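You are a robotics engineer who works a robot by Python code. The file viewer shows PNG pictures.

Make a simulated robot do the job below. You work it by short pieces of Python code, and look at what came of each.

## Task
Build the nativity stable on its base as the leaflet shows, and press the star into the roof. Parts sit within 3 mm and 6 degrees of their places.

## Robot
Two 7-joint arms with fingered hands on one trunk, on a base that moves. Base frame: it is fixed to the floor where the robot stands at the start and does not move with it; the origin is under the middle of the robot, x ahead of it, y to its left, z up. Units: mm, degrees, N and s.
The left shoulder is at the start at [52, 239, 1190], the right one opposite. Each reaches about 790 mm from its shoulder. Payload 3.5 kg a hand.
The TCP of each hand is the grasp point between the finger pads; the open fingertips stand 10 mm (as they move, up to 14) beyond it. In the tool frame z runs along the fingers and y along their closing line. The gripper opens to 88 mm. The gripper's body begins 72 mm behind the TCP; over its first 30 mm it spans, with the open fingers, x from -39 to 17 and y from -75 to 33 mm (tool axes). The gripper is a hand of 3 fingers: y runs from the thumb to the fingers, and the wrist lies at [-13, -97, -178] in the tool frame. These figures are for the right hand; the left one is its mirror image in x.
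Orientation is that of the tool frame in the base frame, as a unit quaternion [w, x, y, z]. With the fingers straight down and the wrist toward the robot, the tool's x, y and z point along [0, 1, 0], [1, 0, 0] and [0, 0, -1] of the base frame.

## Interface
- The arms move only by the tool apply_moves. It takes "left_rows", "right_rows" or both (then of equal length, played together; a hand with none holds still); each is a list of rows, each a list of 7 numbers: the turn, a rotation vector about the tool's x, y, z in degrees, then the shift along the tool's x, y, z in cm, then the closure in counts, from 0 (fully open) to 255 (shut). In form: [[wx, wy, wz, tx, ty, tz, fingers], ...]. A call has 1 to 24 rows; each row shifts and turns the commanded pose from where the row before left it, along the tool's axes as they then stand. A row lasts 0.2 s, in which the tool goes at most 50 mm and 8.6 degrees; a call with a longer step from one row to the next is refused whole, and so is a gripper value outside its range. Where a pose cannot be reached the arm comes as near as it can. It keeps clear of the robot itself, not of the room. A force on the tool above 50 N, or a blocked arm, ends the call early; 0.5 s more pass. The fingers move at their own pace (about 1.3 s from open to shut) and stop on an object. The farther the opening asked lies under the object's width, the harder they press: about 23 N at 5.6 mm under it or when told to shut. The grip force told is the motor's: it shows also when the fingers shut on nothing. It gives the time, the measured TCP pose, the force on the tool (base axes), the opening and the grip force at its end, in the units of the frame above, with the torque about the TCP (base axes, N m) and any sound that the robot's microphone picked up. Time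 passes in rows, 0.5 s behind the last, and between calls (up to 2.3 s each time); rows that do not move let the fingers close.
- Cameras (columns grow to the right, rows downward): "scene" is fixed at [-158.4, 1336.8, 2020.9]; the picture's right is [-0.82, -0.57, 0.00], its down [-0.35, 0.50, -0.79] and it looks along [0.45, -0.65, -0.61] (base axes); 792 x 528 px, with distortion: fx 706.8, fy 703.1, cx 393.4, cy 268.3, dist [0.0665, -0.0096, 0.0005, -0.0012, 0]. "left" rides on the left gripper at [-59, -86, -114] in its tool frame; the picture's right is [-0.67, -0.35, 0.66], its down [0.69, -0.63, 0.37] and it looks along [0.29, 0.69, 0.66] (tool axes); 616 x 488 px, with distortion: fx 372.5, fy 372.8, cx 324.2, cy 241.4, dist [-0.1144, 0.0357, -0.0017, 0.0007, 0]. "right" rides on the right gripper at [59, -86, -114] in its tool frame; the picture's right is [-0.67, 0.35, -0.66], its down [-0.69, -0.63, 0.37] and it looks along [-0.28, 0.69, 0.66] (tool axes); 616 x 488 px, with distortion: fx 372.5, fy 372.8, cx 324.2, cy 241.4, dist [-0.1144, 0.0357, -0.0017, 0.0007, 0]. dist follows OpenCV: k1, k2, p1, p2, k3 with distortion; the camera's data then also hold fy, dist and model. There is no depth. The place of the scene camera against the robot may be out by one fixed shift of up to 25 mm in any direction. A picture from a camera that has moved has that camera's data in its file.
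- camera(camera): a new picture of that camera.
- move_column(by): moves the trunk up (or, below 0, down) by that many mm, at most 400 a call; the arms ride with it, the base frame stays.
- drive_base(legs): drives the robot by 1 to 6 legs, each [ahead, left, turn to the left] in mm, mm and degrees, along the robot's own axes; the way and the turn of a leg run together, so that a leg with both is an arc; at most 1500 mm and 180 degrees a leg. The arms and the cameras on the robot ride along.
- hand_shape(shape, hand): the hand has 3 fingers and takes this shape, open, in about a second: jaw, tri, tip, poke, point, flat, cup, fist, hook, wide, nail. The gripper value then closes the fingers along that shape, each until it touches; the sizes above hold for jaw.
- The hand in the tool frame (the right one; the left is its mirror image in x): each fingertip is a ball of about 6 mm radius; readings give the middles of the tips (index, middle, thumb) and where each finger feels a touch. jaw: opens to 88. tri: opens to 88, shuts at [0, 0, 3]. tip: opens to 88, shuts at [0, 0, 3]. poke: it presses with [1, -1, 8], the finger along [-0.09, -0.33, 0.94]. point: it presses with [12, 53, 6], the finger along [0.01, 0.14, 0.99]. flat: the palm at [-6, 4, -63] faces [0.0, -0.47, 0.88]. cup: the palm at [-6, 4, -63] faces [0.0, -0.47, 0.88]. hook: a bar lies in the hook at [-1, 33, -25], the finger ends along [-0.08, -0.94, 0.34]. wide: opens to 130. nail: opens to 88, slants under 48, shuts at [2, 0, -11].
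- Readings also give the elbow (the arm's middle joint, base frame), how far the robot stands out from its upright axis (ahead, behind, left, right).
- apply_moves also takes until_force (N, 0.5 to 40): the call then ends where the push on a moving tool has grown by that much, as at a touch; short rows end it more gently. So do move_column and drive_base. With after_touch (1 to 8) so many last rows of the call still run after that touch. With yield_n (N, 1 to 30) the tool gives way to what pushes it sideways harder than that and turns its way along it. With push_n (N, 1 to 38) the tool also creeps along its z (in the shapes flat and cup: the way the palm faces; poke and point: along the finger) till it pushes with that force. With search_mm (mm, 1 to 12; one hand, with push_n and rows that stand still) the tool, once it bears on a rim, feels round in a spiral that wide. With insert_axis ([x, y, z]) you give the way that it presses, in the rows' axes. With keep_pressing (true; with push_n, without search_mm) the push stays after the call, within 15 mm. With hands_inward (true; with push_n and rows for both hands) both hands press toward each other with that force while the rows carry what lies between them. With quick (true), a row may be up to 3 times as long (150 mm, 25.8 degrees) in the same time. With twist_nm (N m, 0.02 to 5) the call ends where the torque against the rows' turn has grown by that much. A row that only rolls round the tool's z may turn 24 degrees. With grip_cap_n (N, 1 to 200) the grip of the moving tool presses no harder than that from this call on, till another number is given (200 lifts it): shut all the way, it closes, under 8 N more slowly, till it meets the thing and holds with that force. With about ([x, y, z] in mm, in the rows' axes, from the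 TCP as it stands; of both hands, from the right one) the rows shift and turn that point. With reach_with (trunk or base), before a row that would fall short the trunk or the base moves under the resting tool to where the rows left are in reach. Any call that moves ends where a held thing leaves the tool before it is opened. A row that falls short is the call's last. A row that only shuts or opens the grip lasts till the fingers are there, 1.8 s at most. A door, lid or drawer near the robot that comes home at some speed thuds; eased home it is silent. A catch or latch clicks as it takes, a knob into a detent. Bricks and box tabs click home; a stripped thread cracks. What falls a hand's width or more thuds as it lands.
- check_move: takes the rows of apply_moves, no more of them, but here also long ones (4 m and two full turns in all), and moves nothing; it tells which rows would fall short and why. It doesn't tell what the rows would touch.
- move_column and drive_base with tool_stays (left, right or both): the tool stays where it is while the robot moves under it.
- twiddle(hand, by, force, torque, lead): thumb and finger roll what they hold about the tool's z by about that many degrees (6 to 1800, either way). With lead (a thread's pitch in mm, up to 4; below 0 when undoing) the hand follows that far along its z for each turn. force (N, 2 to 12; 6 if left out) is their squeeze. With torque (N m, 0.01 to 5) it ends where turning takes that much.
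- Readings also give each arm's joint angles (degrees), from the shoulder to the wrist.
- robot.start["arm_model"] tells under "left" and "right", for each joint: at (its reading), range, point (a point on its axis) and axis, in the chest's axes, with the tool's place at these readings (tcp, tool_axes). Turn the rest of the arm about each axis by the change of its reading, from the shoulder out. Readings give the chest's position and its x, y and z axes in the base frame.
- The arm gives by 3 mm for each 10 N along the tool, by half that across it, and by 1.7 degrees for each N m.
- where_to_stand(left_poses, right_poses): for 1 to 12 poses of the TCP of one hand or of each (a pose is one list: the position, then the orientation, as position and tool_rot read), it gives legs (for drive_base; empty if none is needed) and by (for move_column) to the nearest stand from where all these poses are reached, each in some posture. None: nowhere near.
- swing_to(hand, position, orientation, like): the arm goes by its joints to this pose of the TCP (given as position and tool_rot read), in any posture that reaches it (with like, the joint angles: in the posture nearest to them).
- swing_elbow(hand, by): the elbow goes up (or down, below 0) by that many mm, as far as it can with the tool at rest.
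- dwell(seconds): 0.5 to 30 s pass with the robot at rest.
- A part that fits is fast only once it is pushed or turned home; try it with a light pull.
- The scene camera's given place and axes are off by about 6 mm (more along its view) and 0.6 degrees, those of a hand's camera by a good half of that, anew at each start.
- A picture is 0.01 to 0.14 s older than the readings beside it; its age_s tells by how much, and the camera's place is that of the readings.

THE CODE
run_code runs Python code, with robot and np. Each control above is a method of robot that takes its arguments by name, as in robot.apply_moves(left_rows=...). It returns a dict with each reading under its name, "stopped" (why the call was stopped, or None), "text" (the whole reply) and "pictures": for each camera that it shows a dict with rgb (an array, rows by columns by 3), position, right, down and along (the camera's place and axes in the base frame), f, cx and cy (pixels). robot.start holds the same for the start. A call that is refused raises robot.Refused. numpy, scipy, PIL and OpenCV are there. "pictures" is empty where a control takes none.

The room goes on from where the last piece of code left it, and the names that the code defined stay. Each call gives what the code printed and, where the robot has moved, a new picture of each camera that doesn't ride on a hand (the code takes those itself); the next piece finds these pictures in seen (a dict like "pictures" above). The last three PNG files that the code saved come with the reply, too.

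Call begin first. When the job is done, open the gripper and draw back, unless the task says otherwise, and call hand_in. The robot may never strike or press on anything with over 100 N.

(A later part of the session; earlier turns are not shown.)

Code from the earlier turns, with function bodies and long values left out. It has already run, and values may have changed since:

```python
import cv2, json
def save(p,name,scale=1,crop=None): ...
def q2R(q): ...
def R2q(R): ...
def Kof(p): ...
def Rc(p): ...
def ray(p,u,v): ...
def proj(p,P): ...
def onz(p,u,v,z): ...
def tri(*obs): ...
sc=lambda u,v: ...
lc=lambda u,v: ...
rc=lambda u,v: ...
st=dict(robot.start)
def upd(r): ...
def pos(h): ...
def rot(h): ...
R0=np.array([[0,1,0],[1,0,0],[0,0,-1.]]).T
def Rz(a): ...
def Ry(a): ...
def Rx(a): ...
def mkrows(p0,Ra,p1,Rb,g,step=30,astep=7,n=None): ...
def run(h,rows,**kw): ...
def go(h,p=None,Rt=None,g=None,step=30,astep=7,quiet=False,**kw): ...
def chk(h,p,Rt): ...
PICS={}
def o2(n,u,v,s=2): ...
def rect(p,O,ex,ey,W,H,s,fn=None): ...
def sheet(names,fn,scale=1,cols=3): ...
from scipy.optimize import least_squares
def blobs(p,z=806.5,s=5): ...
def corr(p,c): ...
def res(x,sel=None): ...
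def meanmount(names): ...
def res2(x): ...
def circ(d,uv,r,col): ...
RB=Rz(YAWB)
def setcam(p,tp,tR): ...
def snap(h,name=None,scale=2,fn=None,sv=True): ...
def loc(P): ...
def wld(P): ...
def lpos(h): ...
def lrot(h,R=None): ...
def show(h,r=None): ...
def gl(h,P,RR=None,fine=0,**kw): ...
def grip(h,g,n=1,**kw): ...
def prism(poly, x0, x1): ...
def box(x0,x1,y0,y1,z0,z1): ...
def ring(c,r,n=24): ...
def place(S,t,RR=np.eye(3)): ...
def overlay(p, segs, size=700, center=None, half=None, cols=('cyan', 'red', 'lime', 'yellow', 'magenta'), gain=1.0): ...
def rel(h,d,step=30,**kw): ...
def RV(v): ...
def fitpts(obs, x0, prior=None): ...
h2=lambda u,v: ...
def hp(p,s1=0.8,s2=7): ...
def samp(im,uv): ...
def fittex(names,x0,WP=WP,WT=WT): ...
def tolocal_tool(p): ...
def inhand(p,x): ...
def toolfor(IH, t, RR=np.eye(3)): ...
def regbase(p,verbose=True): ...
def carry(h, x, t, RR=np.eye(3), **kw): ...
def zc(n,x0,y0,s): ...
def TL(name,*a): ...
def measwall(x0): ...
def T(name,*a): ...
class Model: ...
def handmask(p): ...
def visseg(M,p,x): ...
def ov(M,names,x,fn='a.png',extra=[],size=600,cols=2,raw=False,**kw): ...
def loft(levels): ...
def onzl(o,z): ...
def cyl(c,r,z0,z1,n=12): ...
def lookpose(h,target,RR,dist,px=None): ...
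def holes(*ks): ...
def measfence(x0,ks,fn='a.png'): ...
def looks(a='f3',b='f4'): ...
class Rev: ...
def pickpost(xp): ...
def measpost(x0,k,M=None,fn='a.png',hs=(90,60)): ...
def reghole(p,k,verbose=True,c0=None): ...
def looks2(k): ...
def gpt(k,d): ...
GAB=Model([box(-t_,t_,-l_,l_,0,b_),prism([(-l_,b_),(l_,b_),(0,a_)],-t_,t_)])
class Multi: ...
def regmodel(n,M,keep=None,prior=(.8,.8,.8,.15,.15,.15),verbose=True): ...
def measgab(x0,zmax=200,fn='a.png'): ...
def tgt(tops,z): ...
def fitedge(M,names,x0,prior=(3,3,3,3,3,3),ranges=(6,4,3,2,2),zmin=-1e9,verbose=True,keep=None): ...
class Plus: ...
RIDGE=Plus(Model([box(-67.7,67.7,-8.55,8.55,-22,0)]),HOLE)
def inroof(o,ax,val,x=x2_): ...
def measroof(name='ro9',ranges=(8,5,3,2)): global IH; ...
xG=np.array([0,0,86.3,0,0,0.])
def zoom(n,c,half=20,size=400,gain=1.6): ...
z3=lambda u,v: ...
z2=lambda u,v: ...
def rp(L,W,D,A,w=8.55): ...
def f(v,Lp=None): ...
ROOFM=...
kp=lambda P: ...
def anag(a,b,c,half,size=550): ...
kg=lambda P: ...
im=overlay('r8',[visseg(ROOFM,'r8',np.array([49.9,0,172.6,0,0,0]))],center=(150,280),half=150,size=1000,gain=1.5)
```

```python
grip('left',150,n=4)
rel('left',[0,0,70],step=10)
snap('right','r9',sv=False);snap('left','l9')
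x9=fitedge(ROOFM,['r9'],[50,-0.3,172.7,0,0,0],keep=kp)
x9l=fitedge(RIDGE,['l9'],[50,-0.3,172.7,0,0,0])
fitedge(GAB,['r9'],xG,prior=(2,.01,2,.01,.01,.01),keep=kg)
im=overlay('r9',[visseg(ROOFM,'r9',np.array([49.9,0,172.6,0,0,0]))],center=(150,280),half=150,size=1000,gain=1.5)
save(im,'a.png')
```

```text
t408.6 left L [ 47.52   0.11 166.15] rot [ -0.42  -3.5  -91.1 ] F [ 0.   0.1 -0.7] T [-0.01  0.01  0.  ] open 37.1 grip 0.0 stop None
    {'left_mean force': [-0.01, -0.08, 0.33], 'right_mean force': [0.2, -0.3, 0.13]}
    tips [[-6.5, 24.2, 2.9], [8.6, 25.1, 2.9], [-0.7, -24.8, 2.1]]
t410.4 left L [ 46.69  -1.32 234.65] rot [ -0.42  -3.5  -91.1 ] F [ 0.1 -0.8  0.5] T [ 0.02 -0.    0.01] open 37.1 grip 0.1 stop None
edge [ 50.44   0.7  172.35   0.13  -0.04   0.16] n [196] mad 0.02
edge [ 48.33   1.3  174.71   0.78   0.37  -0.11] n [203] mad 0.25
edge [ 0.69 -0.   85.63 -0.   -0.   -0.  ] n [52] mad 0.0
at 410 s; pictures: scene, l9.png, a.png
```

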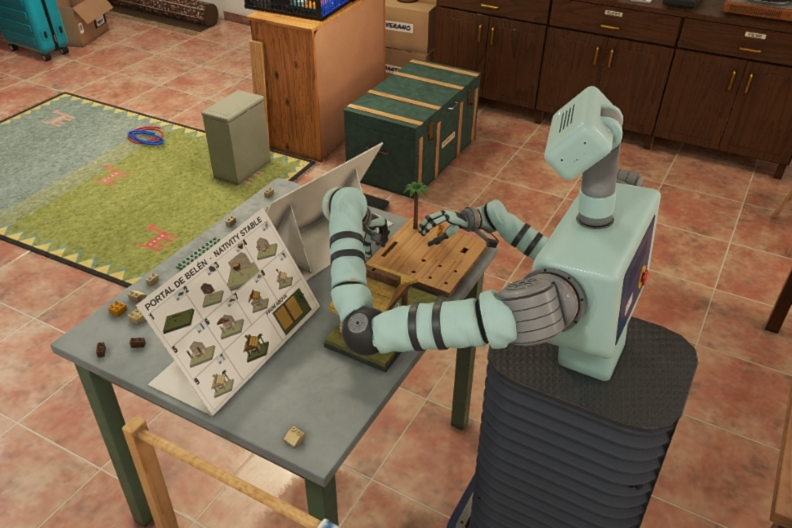

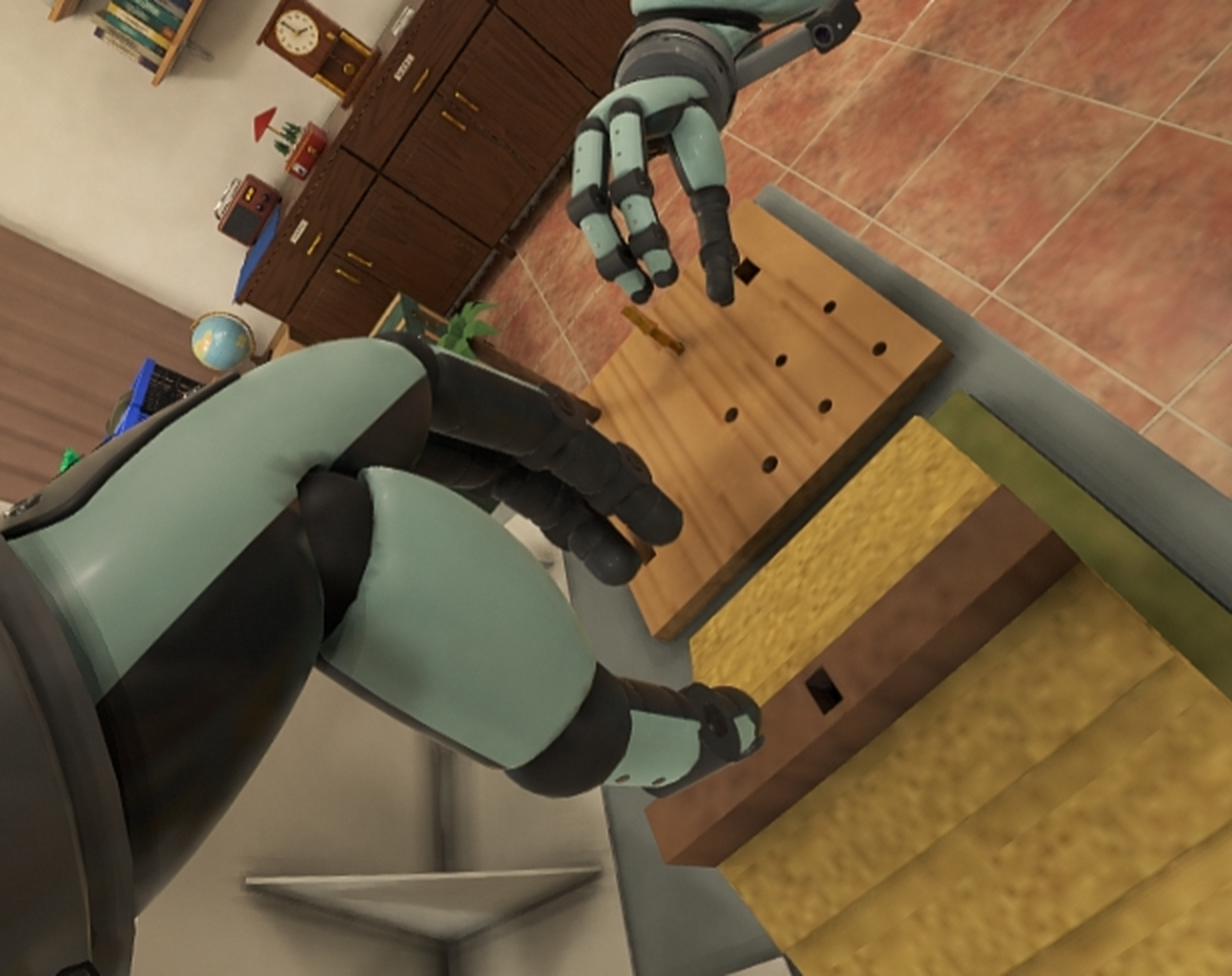

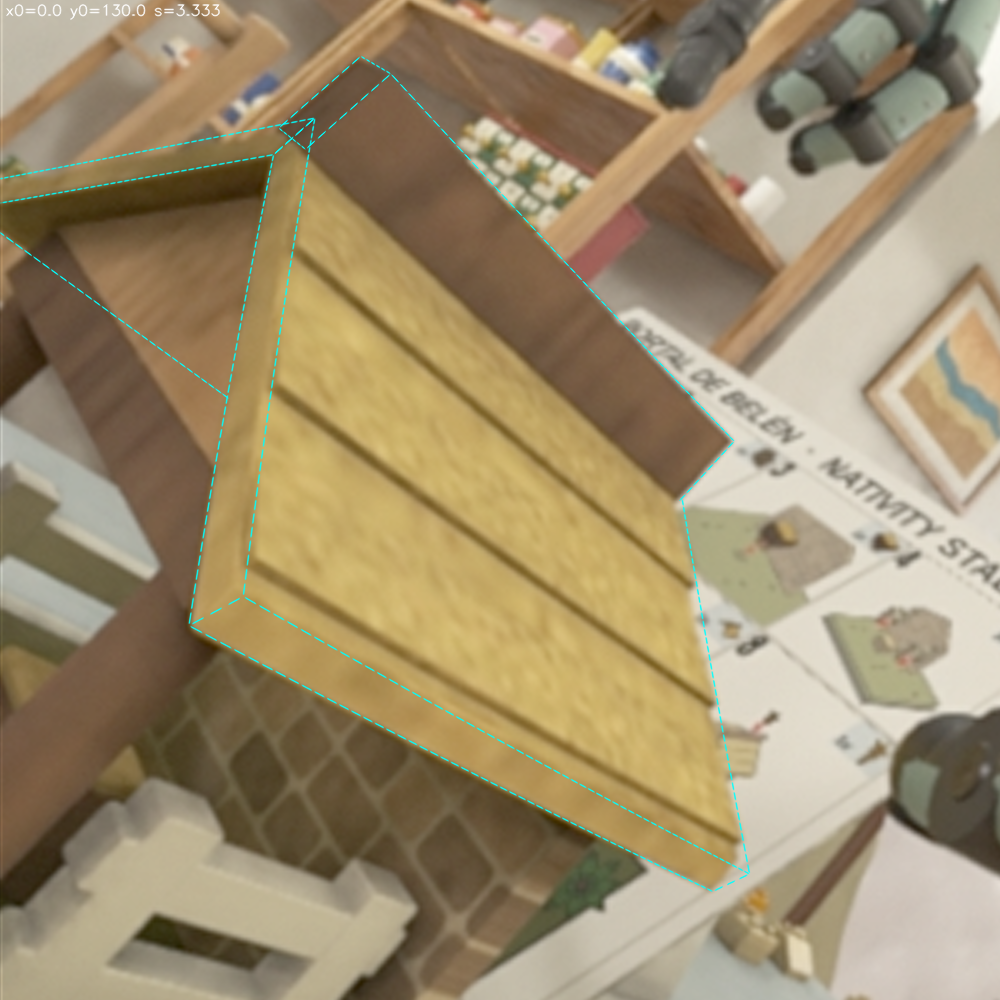

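```python
print(list(PICS))
c=np.array([63.5,-399.6,28])
L=[]
for n,p in PICS.items():
    if 'hand' not in p: continue
    uv=proj(p,wld(c))[0];d=(wld(c)-p['position'])@p['along']
    if d>0 and 30<uv[0]<586 and 30<uv[1]<458 and not handmask(p)[int(uv[1]),int(uv[0])]: L.append((np.linalg.norm(wld(c)-p['position']),n,loc(p['position']).round()))
L.sort(key=lambda a:a[0]);print(L[:12])
sheet([zoom(n,c,half=372*55/d,size=500,gain=1.3) for d,n,_ in L[:9]],'a.png',1,3)
```

```text
['l1', 'L', 'R', 'l2', 'l3', 'l4', 'r1', 'cr0', 'cr1', 'cr2', 'cr3', 'cr4', 'cr5', 'cr6', 'cr7', 'cr8', 'cr9', 'cl0', 'cl1', 'cl2', 'cl3', 'cl4', 'cl5', 'cl6', 'cl7', 'cl8', 't0', 't1', 't2', 'w0', 'w1', 'w2', 'w3', 'w4', 'w5', 'w6', 'w7', 'w8', 'm0', 'm1', 'm2', 'm3', 'm4', 'm5', 'm6', 'm7', 'm8', 'f0', 'f1', 'f2', 'f3', 'f4', 'p0', 'p1', 'g0', 'g1', 'g2', 'ro0', 'ro1', 'ro2', 'ro3', 'ro4', 'ro5', 'ro6', 'ro7', 'ro8', 'u0', 'u1', 'r0', 'l0', 's0', 'ro9', 'r2', 'ro10', 'r3', 'r4', 'ro11', 'r5', 'r6', 'r7', 'r8', 'r9', 'l9']
[(np.float64(201.99170583846103), 'm3', array([-102., -342.,  129.])), (np.float64(227.80027156464575), 'm4', array([-102., -341.,  174.])), (np.float64(262.7282981656815), 'p1', array([ -23., -244.,  221.])), (np.float64(269.99024950619935), 'm1', array([-102., -360.,  238.])), (np.float64(271.0456307953678), 'm0', array([-103., -360.,  238.])), (np.float64(277.41166635127286), 'm2', array([-174., -373.,  169.])), (np.float64(314.37705581012614), 't2', array([-133., -338.,  265.])), (np.float64(326.5615020928299), 't1', array([ -34., -310.,  327.])), (np.float64(474.33977719677847), 't0', array([-60., -38., 309.])), (np.float64(567.8484968529677), 'ro11', array([-15.,  92., 302.])), (np.float64(575.9658380675708), 'ro10', array([-14.,  94., 315.])), (np.float64(588.4952340912446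), 'l9', array([-16.,  92., 342.]))]
at 410 s; pictures: a.png
```

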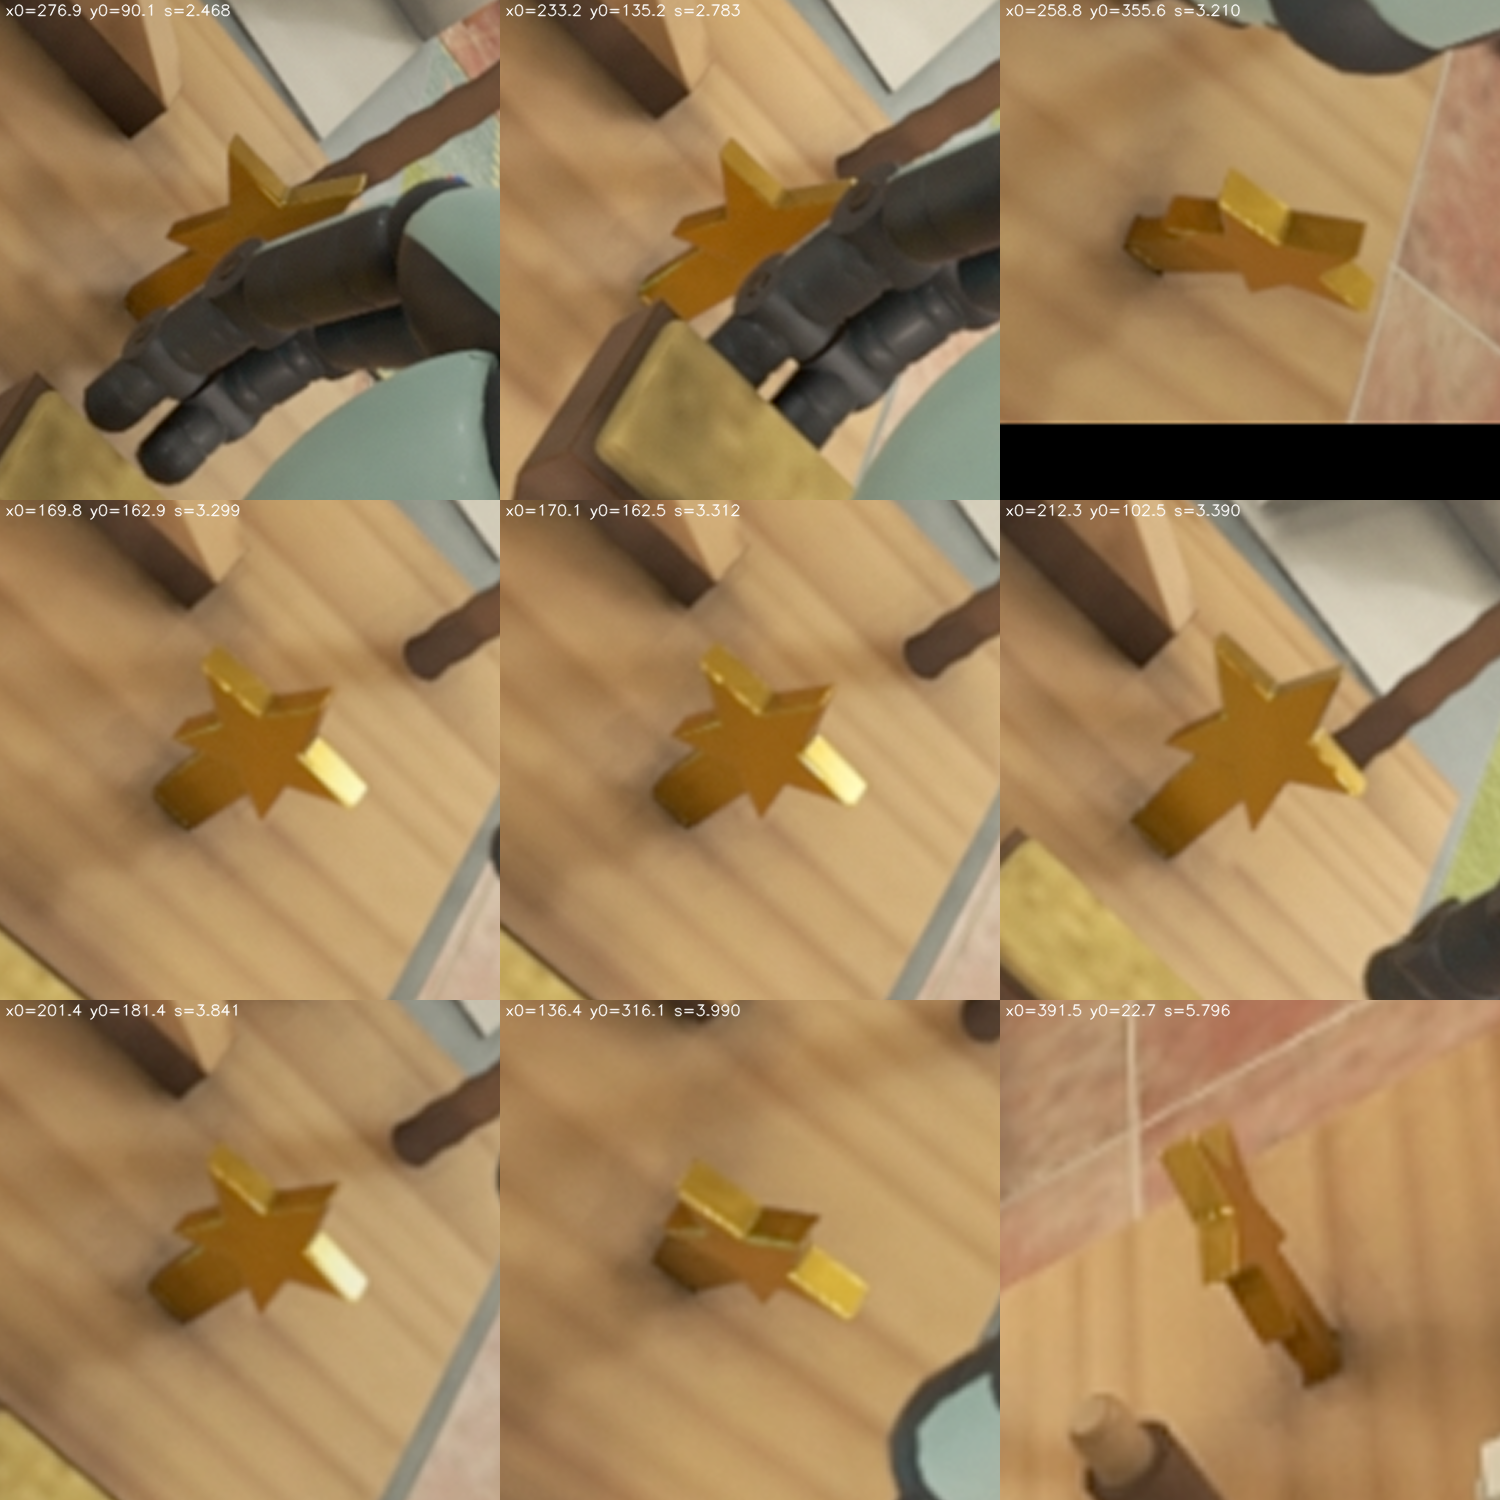

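```python
rel('left',[0,60,60],step=20)
chk('right',wld([10,-290,220]),RB@Rz(30)@Ry(-35)@R0)
chk('right',wld([40,-380,200]),RB@Ry(-5)@R0)
print(st['right_joint angles'])
```

```text
t411.8 left L [ 48.32  60.57 294.75] rot [ -0.42  -3.5  -91.1 ] F [ 0.4 -0.  -0.3] T [0.01 0.01 0.02] open 37.1 grip 0.1 stop None
every row is in reach
right fingertips at the last pose, as now bent (base frame): [[603.0, 0.0, 1034.0], [612.0, -12.0, 1034.0], [574.0, -30.0, 1007.0]]
every row is in reach
right fingertips at the last pose, as now bent (base frame): [[651.0, -96.0, 1002.0], [652.0, -111.0, 1002.0], [603.0, -108.0, 999.0]]
[5.2, 13.6, 8.1, 110.3, 119.0, -64.8, -53.4]
at 412 s; pictures: scene
```

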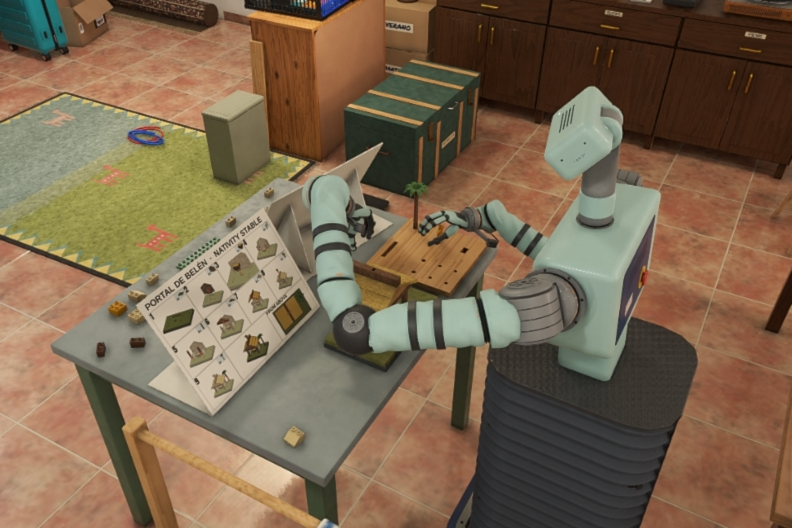

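```python
gl('right',[10,-290,200],Rz(25)@Ry(-50),step=25)
RRa=Rz(-25)@Ry(-45)
P=lookpose('right',[130,-420,70],RRa,300,px=(170,230))
chk('right',wld(P),RB@RRa@R0)
RRb=Rz(5)@Ry(-45)
Pb=lookpose('right',[130,-420,70],RRb,300,px=(170,230))
chk('right',wld(Pb),RB@RRb@R0)
snap('right','s1')
```

```text
t413.2 right L [   9.   -292.94  199.05] rot [ 10.92 -49.35  23.31] F [ 0.7  0.4 -0.9] T [-0.04  0.    0.01] open 34.0 grip 0.1 stop None
cam [-136.18 -299.55  138.13] tcp [ -34.81 -410.42  120.61] dir [ 0.89 -0.4  -0.23]
every row is in reach
right fingertips at the last pose, as now bent (base frame): [[578.0, -139.0, 939.0], [573.0, -153.0, 939.0], [542.0, -135.0, 905.0]]
cam [-160.74 -448.78  138.13] tcp [ -17.52 -494.11  120.61] dir [ 0.97  0.1  -0.23]
every row is in reach
right fingertips at the last pose, as now bent (base frame): [[599.0, -210.0, 940.0], [602.0, -225.0, 940.0], [566.0, -224.0, 906.0]]
at 413 s; pictures: scene, s1.png
```

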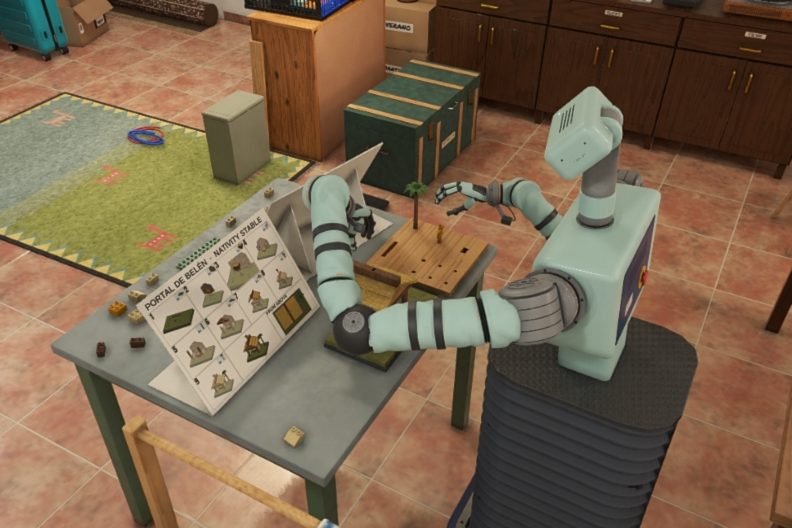

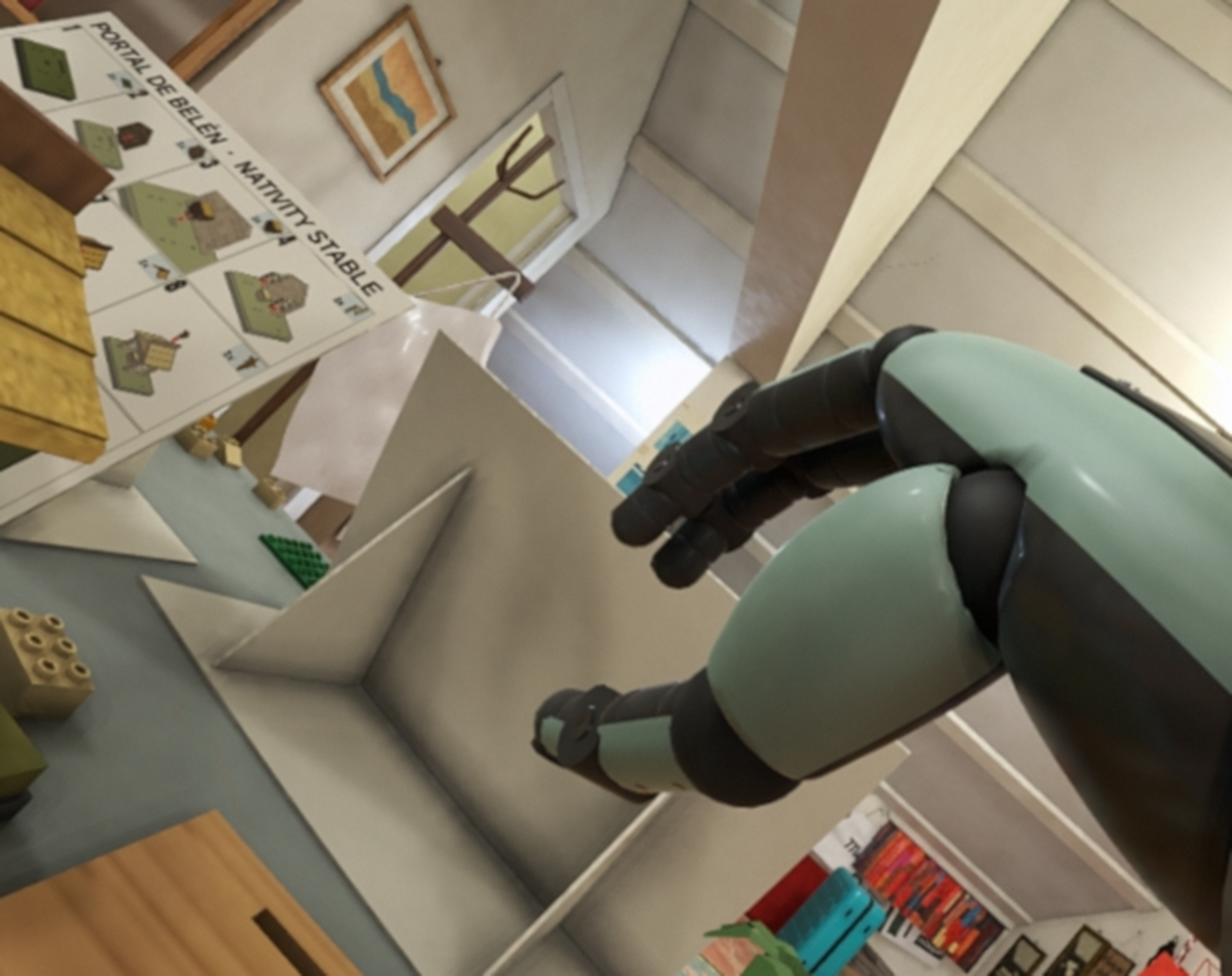

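```python
gl('right',Pb+[0,0,5],RRb,step=25)
snap('right','s2')
gl('right',[-5,-425,128],Rz(-25)@Ry(-42),step=20)
snap('right','s3')
print(st['right_joint angles'],loc(np.array(st['right_elbow'])))
```

```text
t415.6 right L [ -16.75 -492.05  123.65] rot [  2.27 -44.98   4.98] F [-0.5 -1.2  0. ] T [-0.02  0.06 -0.01] open 34.0 grip 0.0 stop None
t418.7 right L [  -4.13 -427.31  130.65] rot [ -9.51 -41.24 -24.05] F [-0.1 -0.1  0.7] T [-0.01  0.    0.02] open 33.9 grip 0.1 stop None
[-7.3, 12.7, 9.3, 129.9, -4.4, -53.2, 44.8] [-449.5  -345.87   87.65]
at 419 s; pictures: scene, s2.png, s3.png
```

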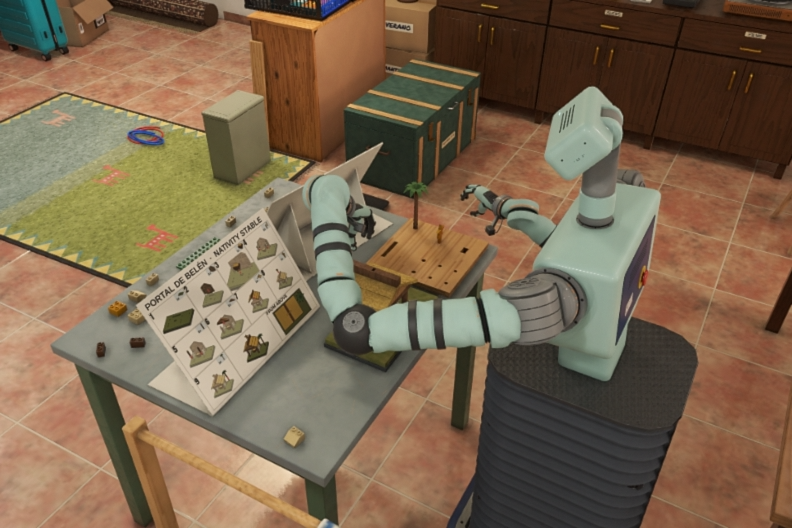

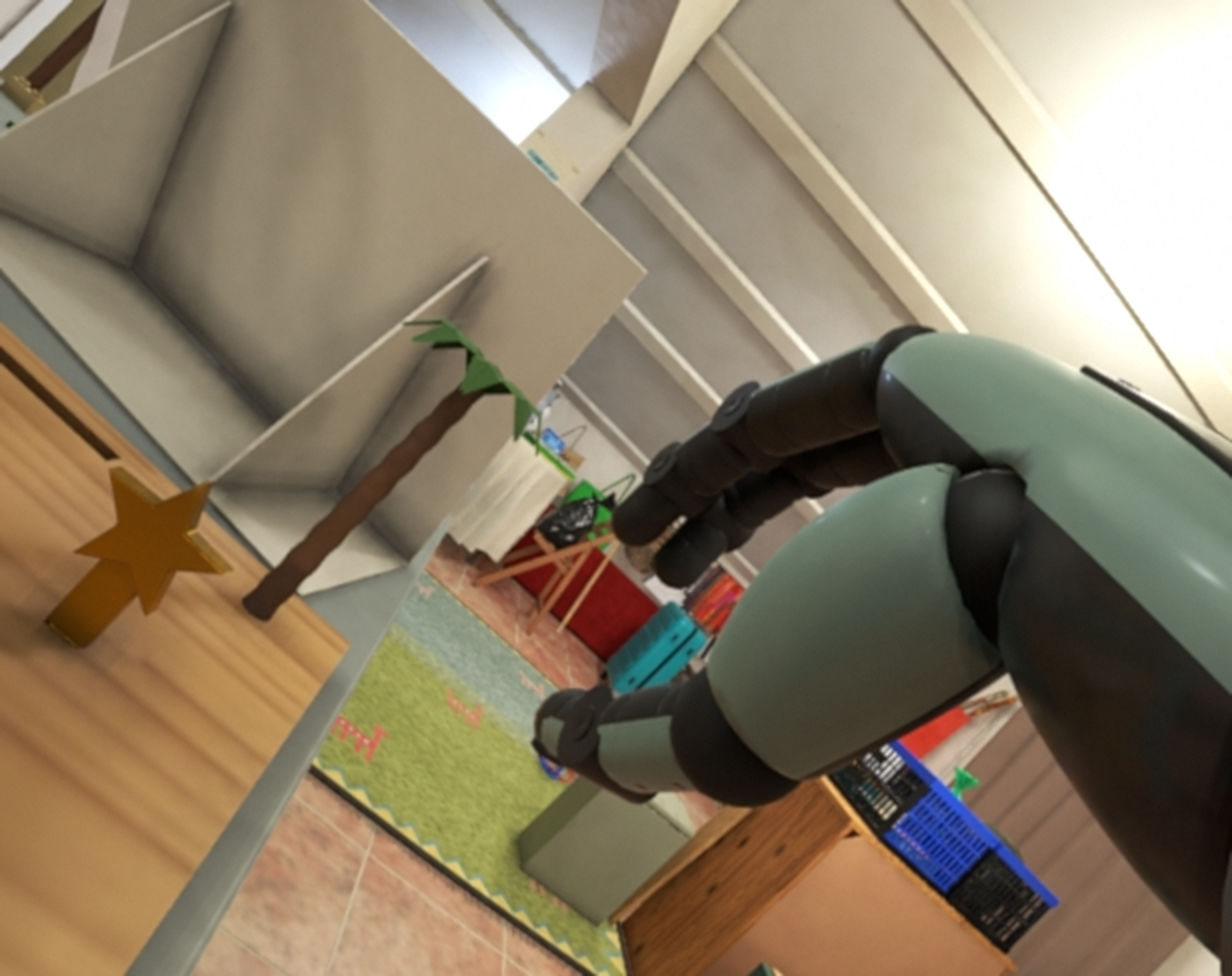

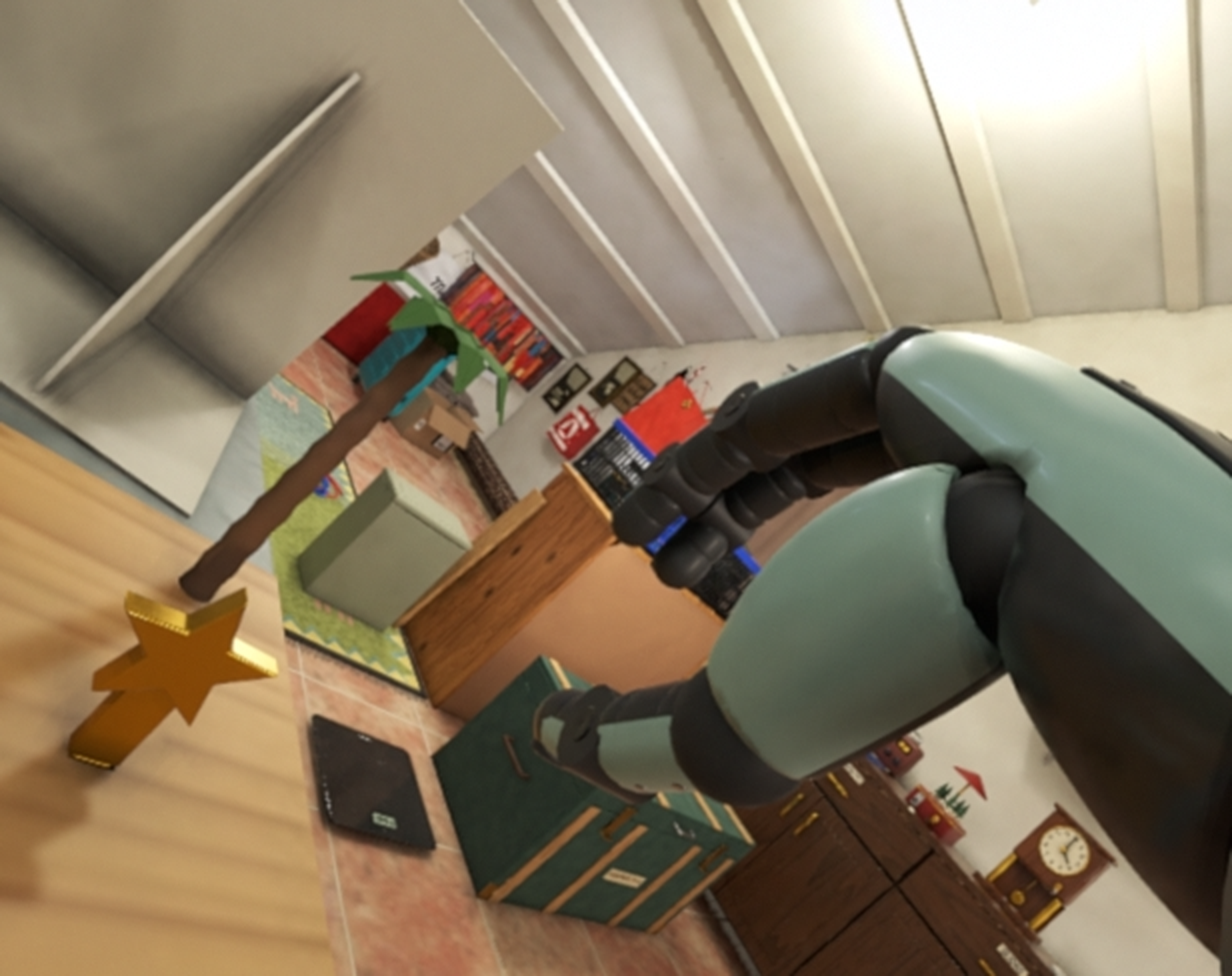

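```python
T('star lowL',('s2',76,552),('s3',93,689));T('star lowR',('s2',146,614),('s3',190,724));T('star R',('s2',222,573),('s3',275,676));T('star L',('s2',110,468),('s3',126,608));T('star top',('s2',208,487),('s3',243,601))
T('palm base',('s2',258,606),('s3',197,586));T('palm neck',('s2',468,390),('s3',438,343));T('crown top',('s2',483,368),('s3',455,318))
def starpoly(Ro,ri): return [((Ro if i%2==0 else ri)*np.sin(np.pi*i/5),(Ro if i%2==0 else ri)*np.cos(np.pi*i/5)) for i in range(10)]
def cone(Ro,ri,t):
    return Model([prism(starpoly(Ro,ri),-t,t)])
sheet([zoom('s2',(72,278),55,700,1.3),zoom('s3',(87,338),60,700,1.3),zoom('s2',(236,190),45,700,1.3),zoom('s3',(216,172),55,700,1.3)],'a.png',1,2)
```

```text
star lowL        L [  63.42 -386.56   13.94]  e [0.13 0.13]
star lowR        L [  63.   -413.32   14.27]  e [0.32 0.32]
star R           L [  62.12 -421.21   39.77]  e [0.31 0.31]
star L           L [  62.   -377.98   40.36]  e [0.13 0.13]
star top         L [  65.91 -400.61   54.21]  e [0.09 0.09]
palm base        L [ 161.08 -429.58   -5.86]  e [0.28 0.28]
palm neck        L [ 159.83 -429.4   125.98]  e [2.61 2.61]
crown top        L [ 160.29 -427.28  136.99]  e [2.66 2.66]
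at 419 s; pictures: a.png
```

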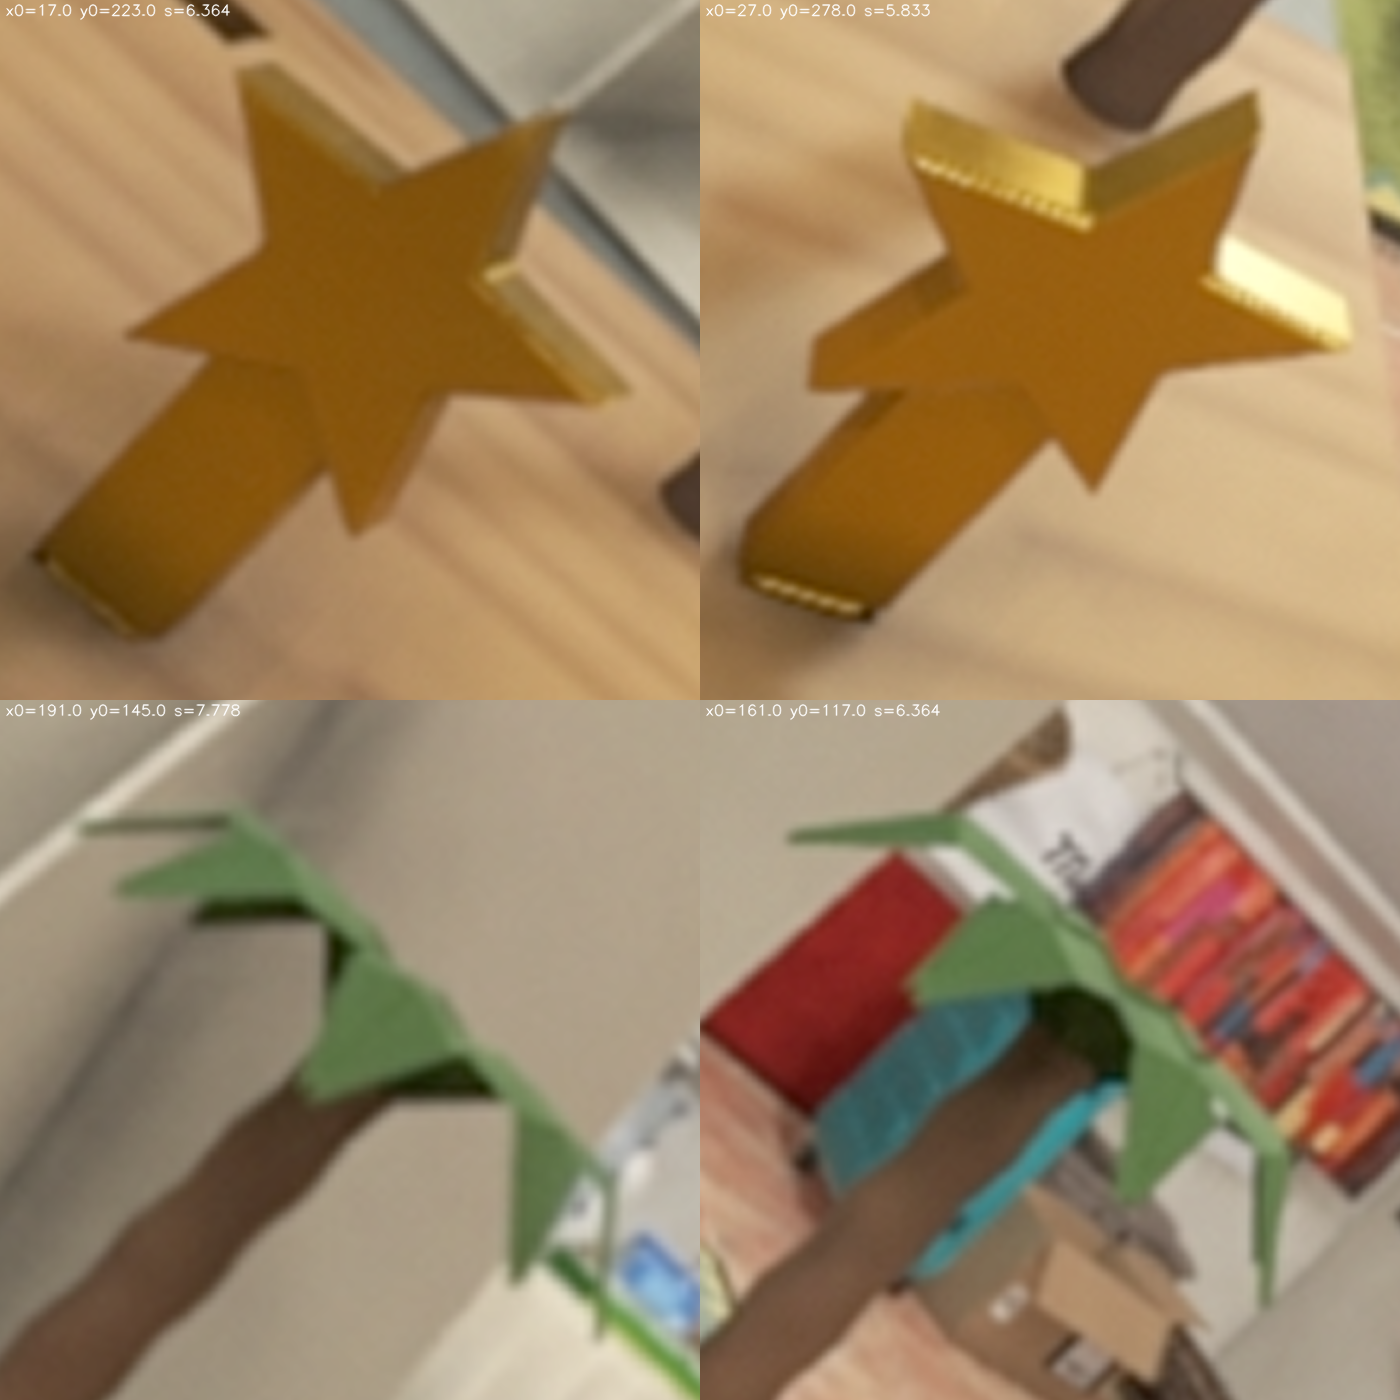

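```python
def mkstar(Ro=22.8,ri=10.3,t=4,sw=6,stt=3,zb=-38.3,tab=None):
    pl=starpoly(Ro,ri)
    parts=[prism([(0,0),pl[(2*i-1)%10],pl[2*i],pl[2*i+1]],-t,t) for i in range(5)]+[box(-stt,stt,-sw,sw,zb,-5)]
    if tab: parts.append(box(-tab[0],tab[0],-tab[1],tab[1],tab[2],zb))
    M=Model(parts)
    M2=Model([prism(pl,-t,t),box(-stt,stt,-sw,sw,zb,-13)]+parts[6:])
    M.S,M.P,M.D=M2.S,M2.P,M2.D
    k=~((np.abs(M.P[:,2]+13)<.01)&(np.abs(M.P[:,1])<=sw+.01)&(np.abs(M.P[:,0])<=stt+.01));M.P=M.P[k];M.D=M.D[k]
    return M
z2=zc('s2',17,223,6.364);z3=zc('s3',27,278,5.833)
# (name, pic, u, v) with parametric points
def pts(Ro,ri,t,sw,stt,zb):
    pl=starpoly(Ro,ri);d={}
    for i,(y,z) in enumerate(pl): d[f'f{i}']=(-t,y,z);d[f'b{i}']=(t,y,z)
    d['sFL']=(-stt,sw,zb);d['sFR']=(-stt,-sw,zb);d['sBL']=(stt,sw,zb)
    return d
ob=[('f4',z2(122,337)),('f6',z2(352,539)),('f8',z2(607,406)),('b8',z2(634,390)),('f2',z2(236,72)),('b2',z2(272,60)),('f1',z2(378,192)),('f3',z2(265,243)),('f5',z2(302,372)),('f9',z2(480,280)),('f7',z2(428,392)),('b0',z2(572,106)),('sFL',z2(42,556)),('sFR',z2(135,638)),
    ('f4',z3(107,390)),('b4',z3(114,338)),('f6',z3(394,496)),('f8',z3(652,348)),('b8',z3(648,298)),('f2',z3(205,152)),('b2',z3(212,96)),('f1',z3(392,226)),('b1',z3(384,166)),('f0',z3(560,130)),('b0',z3(555,88)),('f7',z3(460,378)),('f9',z3(508,282)),('sFL',z3(48,582)),('sFR',z3(168,616))]
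def f(v):
    d=pts(*v[6:]);o=[]
    for k,(p,u,w) in ob: o+=list(proj(p,wld(v[:3]+RV(v[3:6])@np.array(d[k])))[0]-[u,w])
    return np.r_[o,(v[10]-3)*.3]
s=least_squares(f,[66,-399.8,32.7,0,0,0,22.8,10.3,4,6,3,-38.3],loss='soft_l1',f_scale=.5);print(s.x,np.sqrt(np.mean(s.fun**2)))
SP=s.x[6:];STAR=mkstar(*SP);xs=s.x[:6]
ov(STAR,['s2','s3'],xs,size=700,gain=1.3)
for n in (['m0','m2'],['t1','m0'],['p1','m2']): fitedge(STAR,n,xs,prior=(3,3,3,1,1,1))
```

```text
[  65.84 -399.89   32.77    0.12   -0.28    0.36   23.28   10.16    3.69    5.53    3.67  -40.18] 0.505867164932013
edge [  64.56 -399.74   33.73    0.55   -0.24    0.77] n [127, 123] mad 0.5
edge [  63.68 -399.2    34.29    0.43   -0.23    0.68] n [119, 127] mad 0.55
edge [  65.02 -399.77   33.56    0.52   -0.04    0.61] n [111, 124] mad 0.29
at 419 s; pictures: a.png
```

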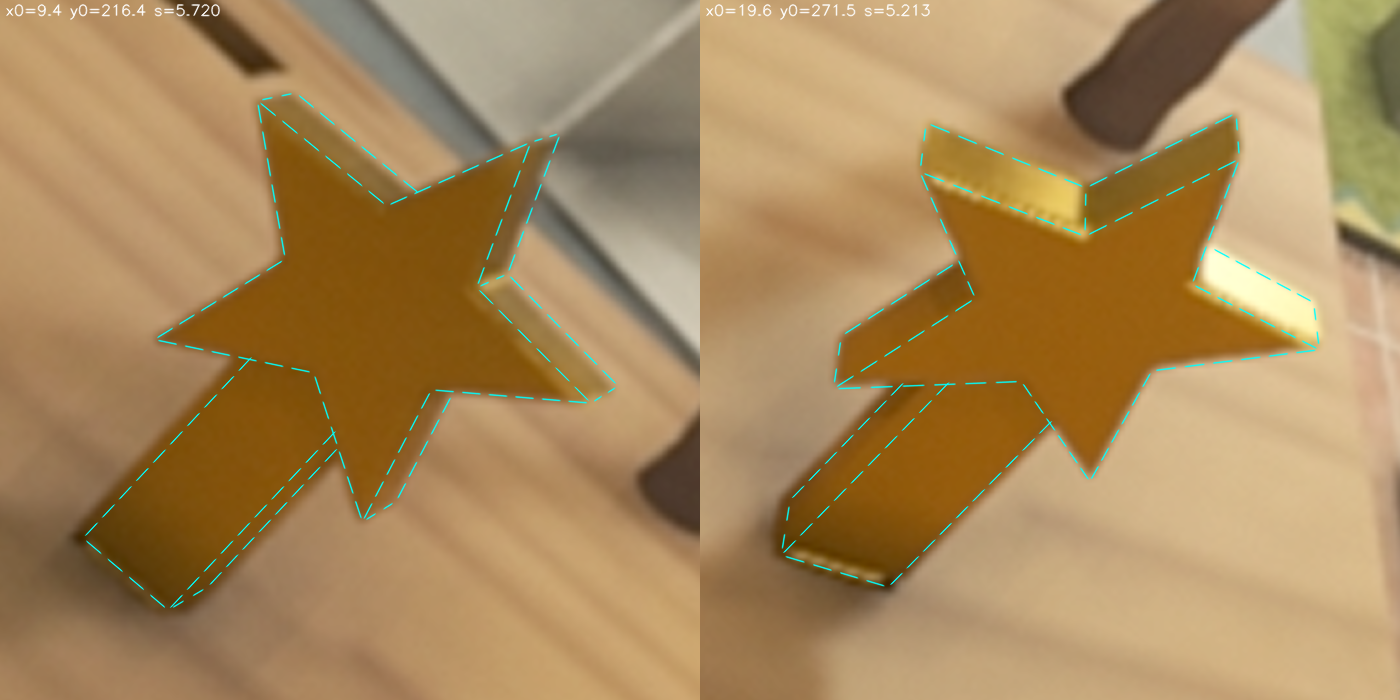

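```python
STAR=mkstar(23.5,10.6,3.9,6.5,3.7,-39.5)
chk('right',wld([30,-400,150]),RB@R0)
gl('right',[30,-400,150],None,step=20,g=175)
print(st['right_joint angles'],loc(np.array(st['right_elbow'])))
chk('right',wld([64,-400,40]),RB@R0)
chk('right',wld([50,0,240]),RB@R0)
snap('right','s4')
xs4=fitedge(STAR,['s4'],[65,-399.8,33.3,0,0,0],prior=(3,3,1,1,1,1))
ov(STAR,['s4'],xs4,raw=True,gain=1.3)
```

```text
every row is in reach
right fingertips at the last pose, as now bent (base frame): [[642.0, -114.0, 950.0], [643.0, -128.0, 950.0], [594.0, -126.0, 951.0]]
t420.6 right L [  28.19 -398.83  149.65] rot [-0.24  0.09  0.08] F [-0.5  0.4 -0.2] T [ 0.02  0.01 -0.03] open 27.1 grip 0.0 stop None
[20.8, 35.5, 12.7, 115.6, 73.7, -117.6, 49.3] [-295.9  -445.01  155.65]
every row is in reach
right fingertips at the last pose, as now bent (base frame): [[674.0, -111.0, 841.0], [676.0, -127.0, 840.0], [635.0, -123.0, 841.0]]
every row is in reach
right fingertips at the last pose, as now bent (base frame): [[624.0, 284.0, 1043.0], [625.0, 268.0, 1042.0], [585.0, 273.0, 1043.0]]
edge [  64.64 -399.95   32.92    0.31   -0.89    0.32] n [123] mad 0.46
at 421 s; pictures: scene, s4.png, a.png
```

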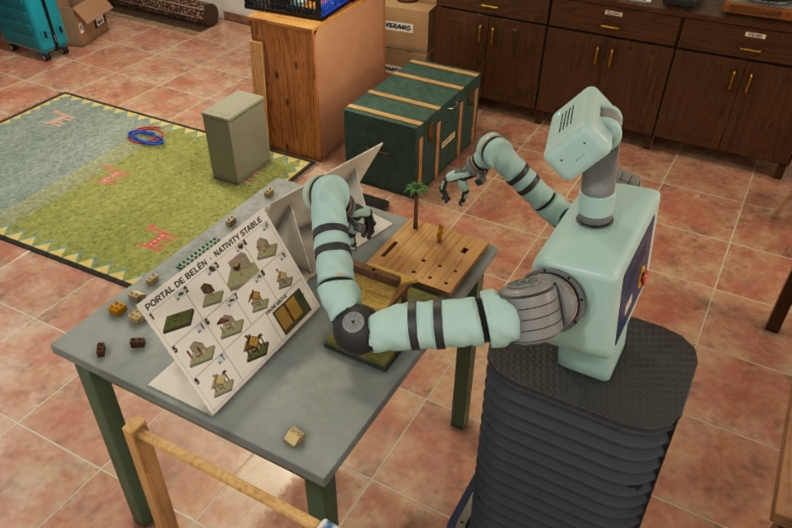

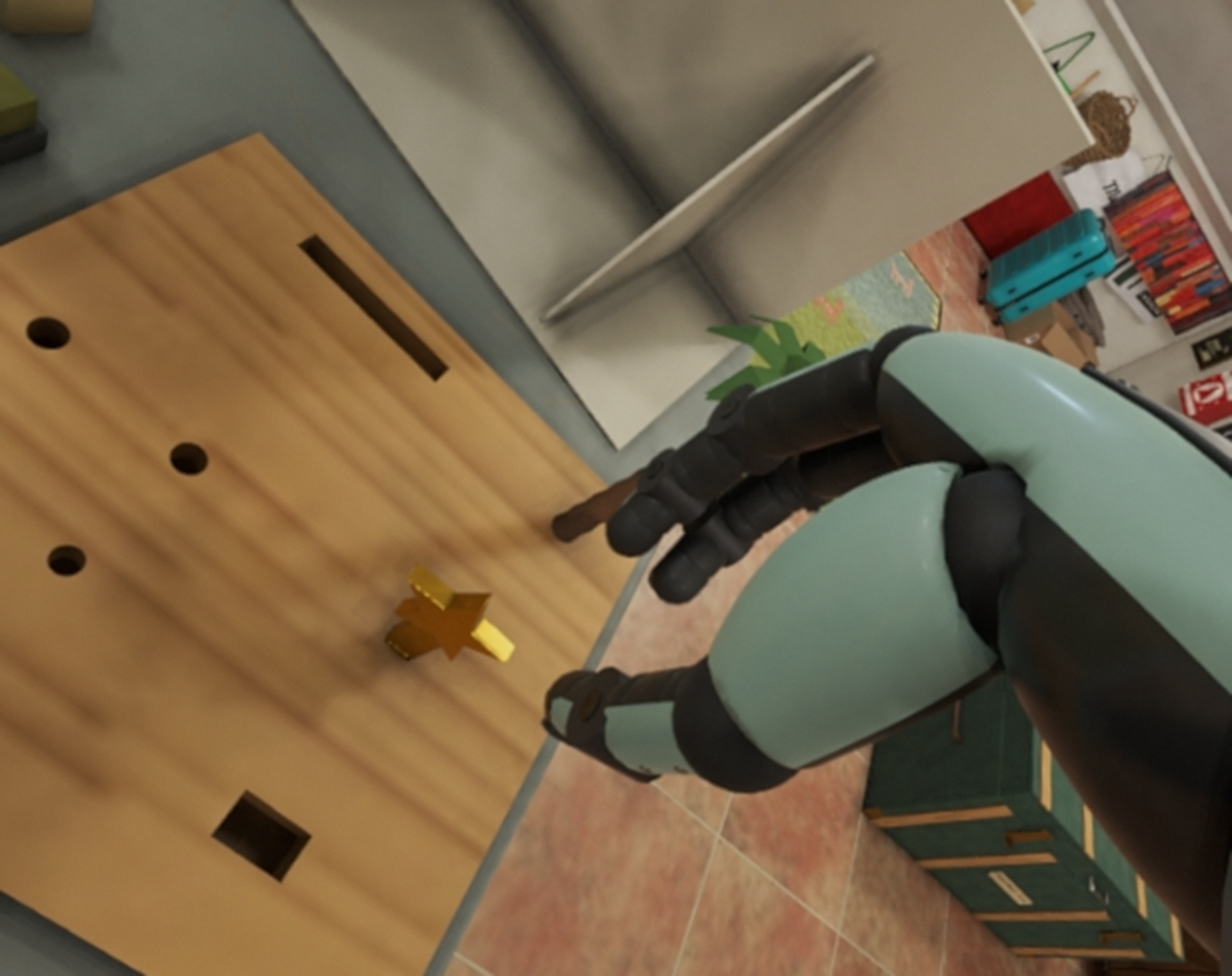

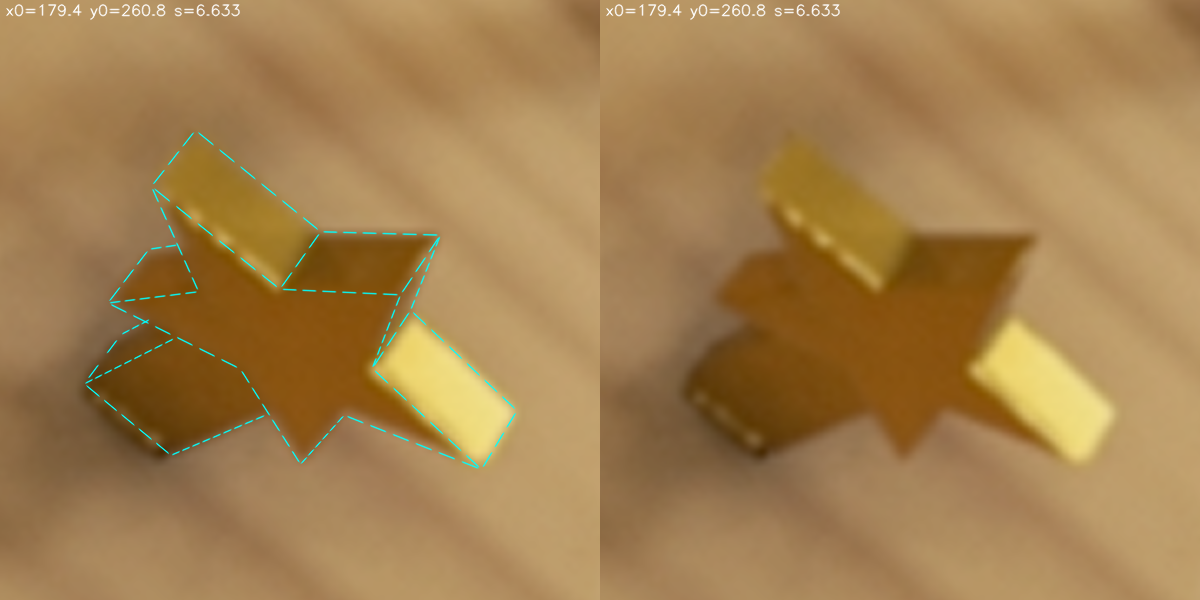

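```python
gl('right',[50,-400,90],None,step=15,until_force=3)
gl('right',[64.5,-400,72],None,step=8,until_force=3,fine=1)
snap('right','s5')
xs5=fitedge(STAR,['s5'],xs4,prior=(3,3,1,1,1,1))
xs45=fitedge(STAR,['s4','s5'],xs4,prior=(3,3,3,1,1,1))
ov(STAR,['s5'],xs5,raw=True,gain=1.3)
print(st['right_fingertips'])
```

```text
t423.7 right L [  51.26 -399.05   89.95] rot [ 0.15 -0.33  0.08] F [ 0.5  0.1 -0.1] T [ 0.03 -0.02  0.01] open 27.1 grip 0.1 stop None
t425.4 right L [  64.85 -402.05   72.95] rot [ 0.23 -0.25 -0.41] F [-0.6 -0.9 -0.2] T [-0.   -0.01 -0.03] open 27.1 grip 0.1 stop None
edge [  65.6  -400.64   32.55    0.25   -1.31    0.82] n [98] mad 0.29
edge [  65.48 -400.52   32.3     0.45   -1.22    0.52] n [123, 103] mad 0.51
[[8.1, 20.1, 3.4], [-7.5, 20.4, 4.3], [0.0, -20.5, 3.1]]
at 425 s; pictures: scene, s5.png, a.png
```

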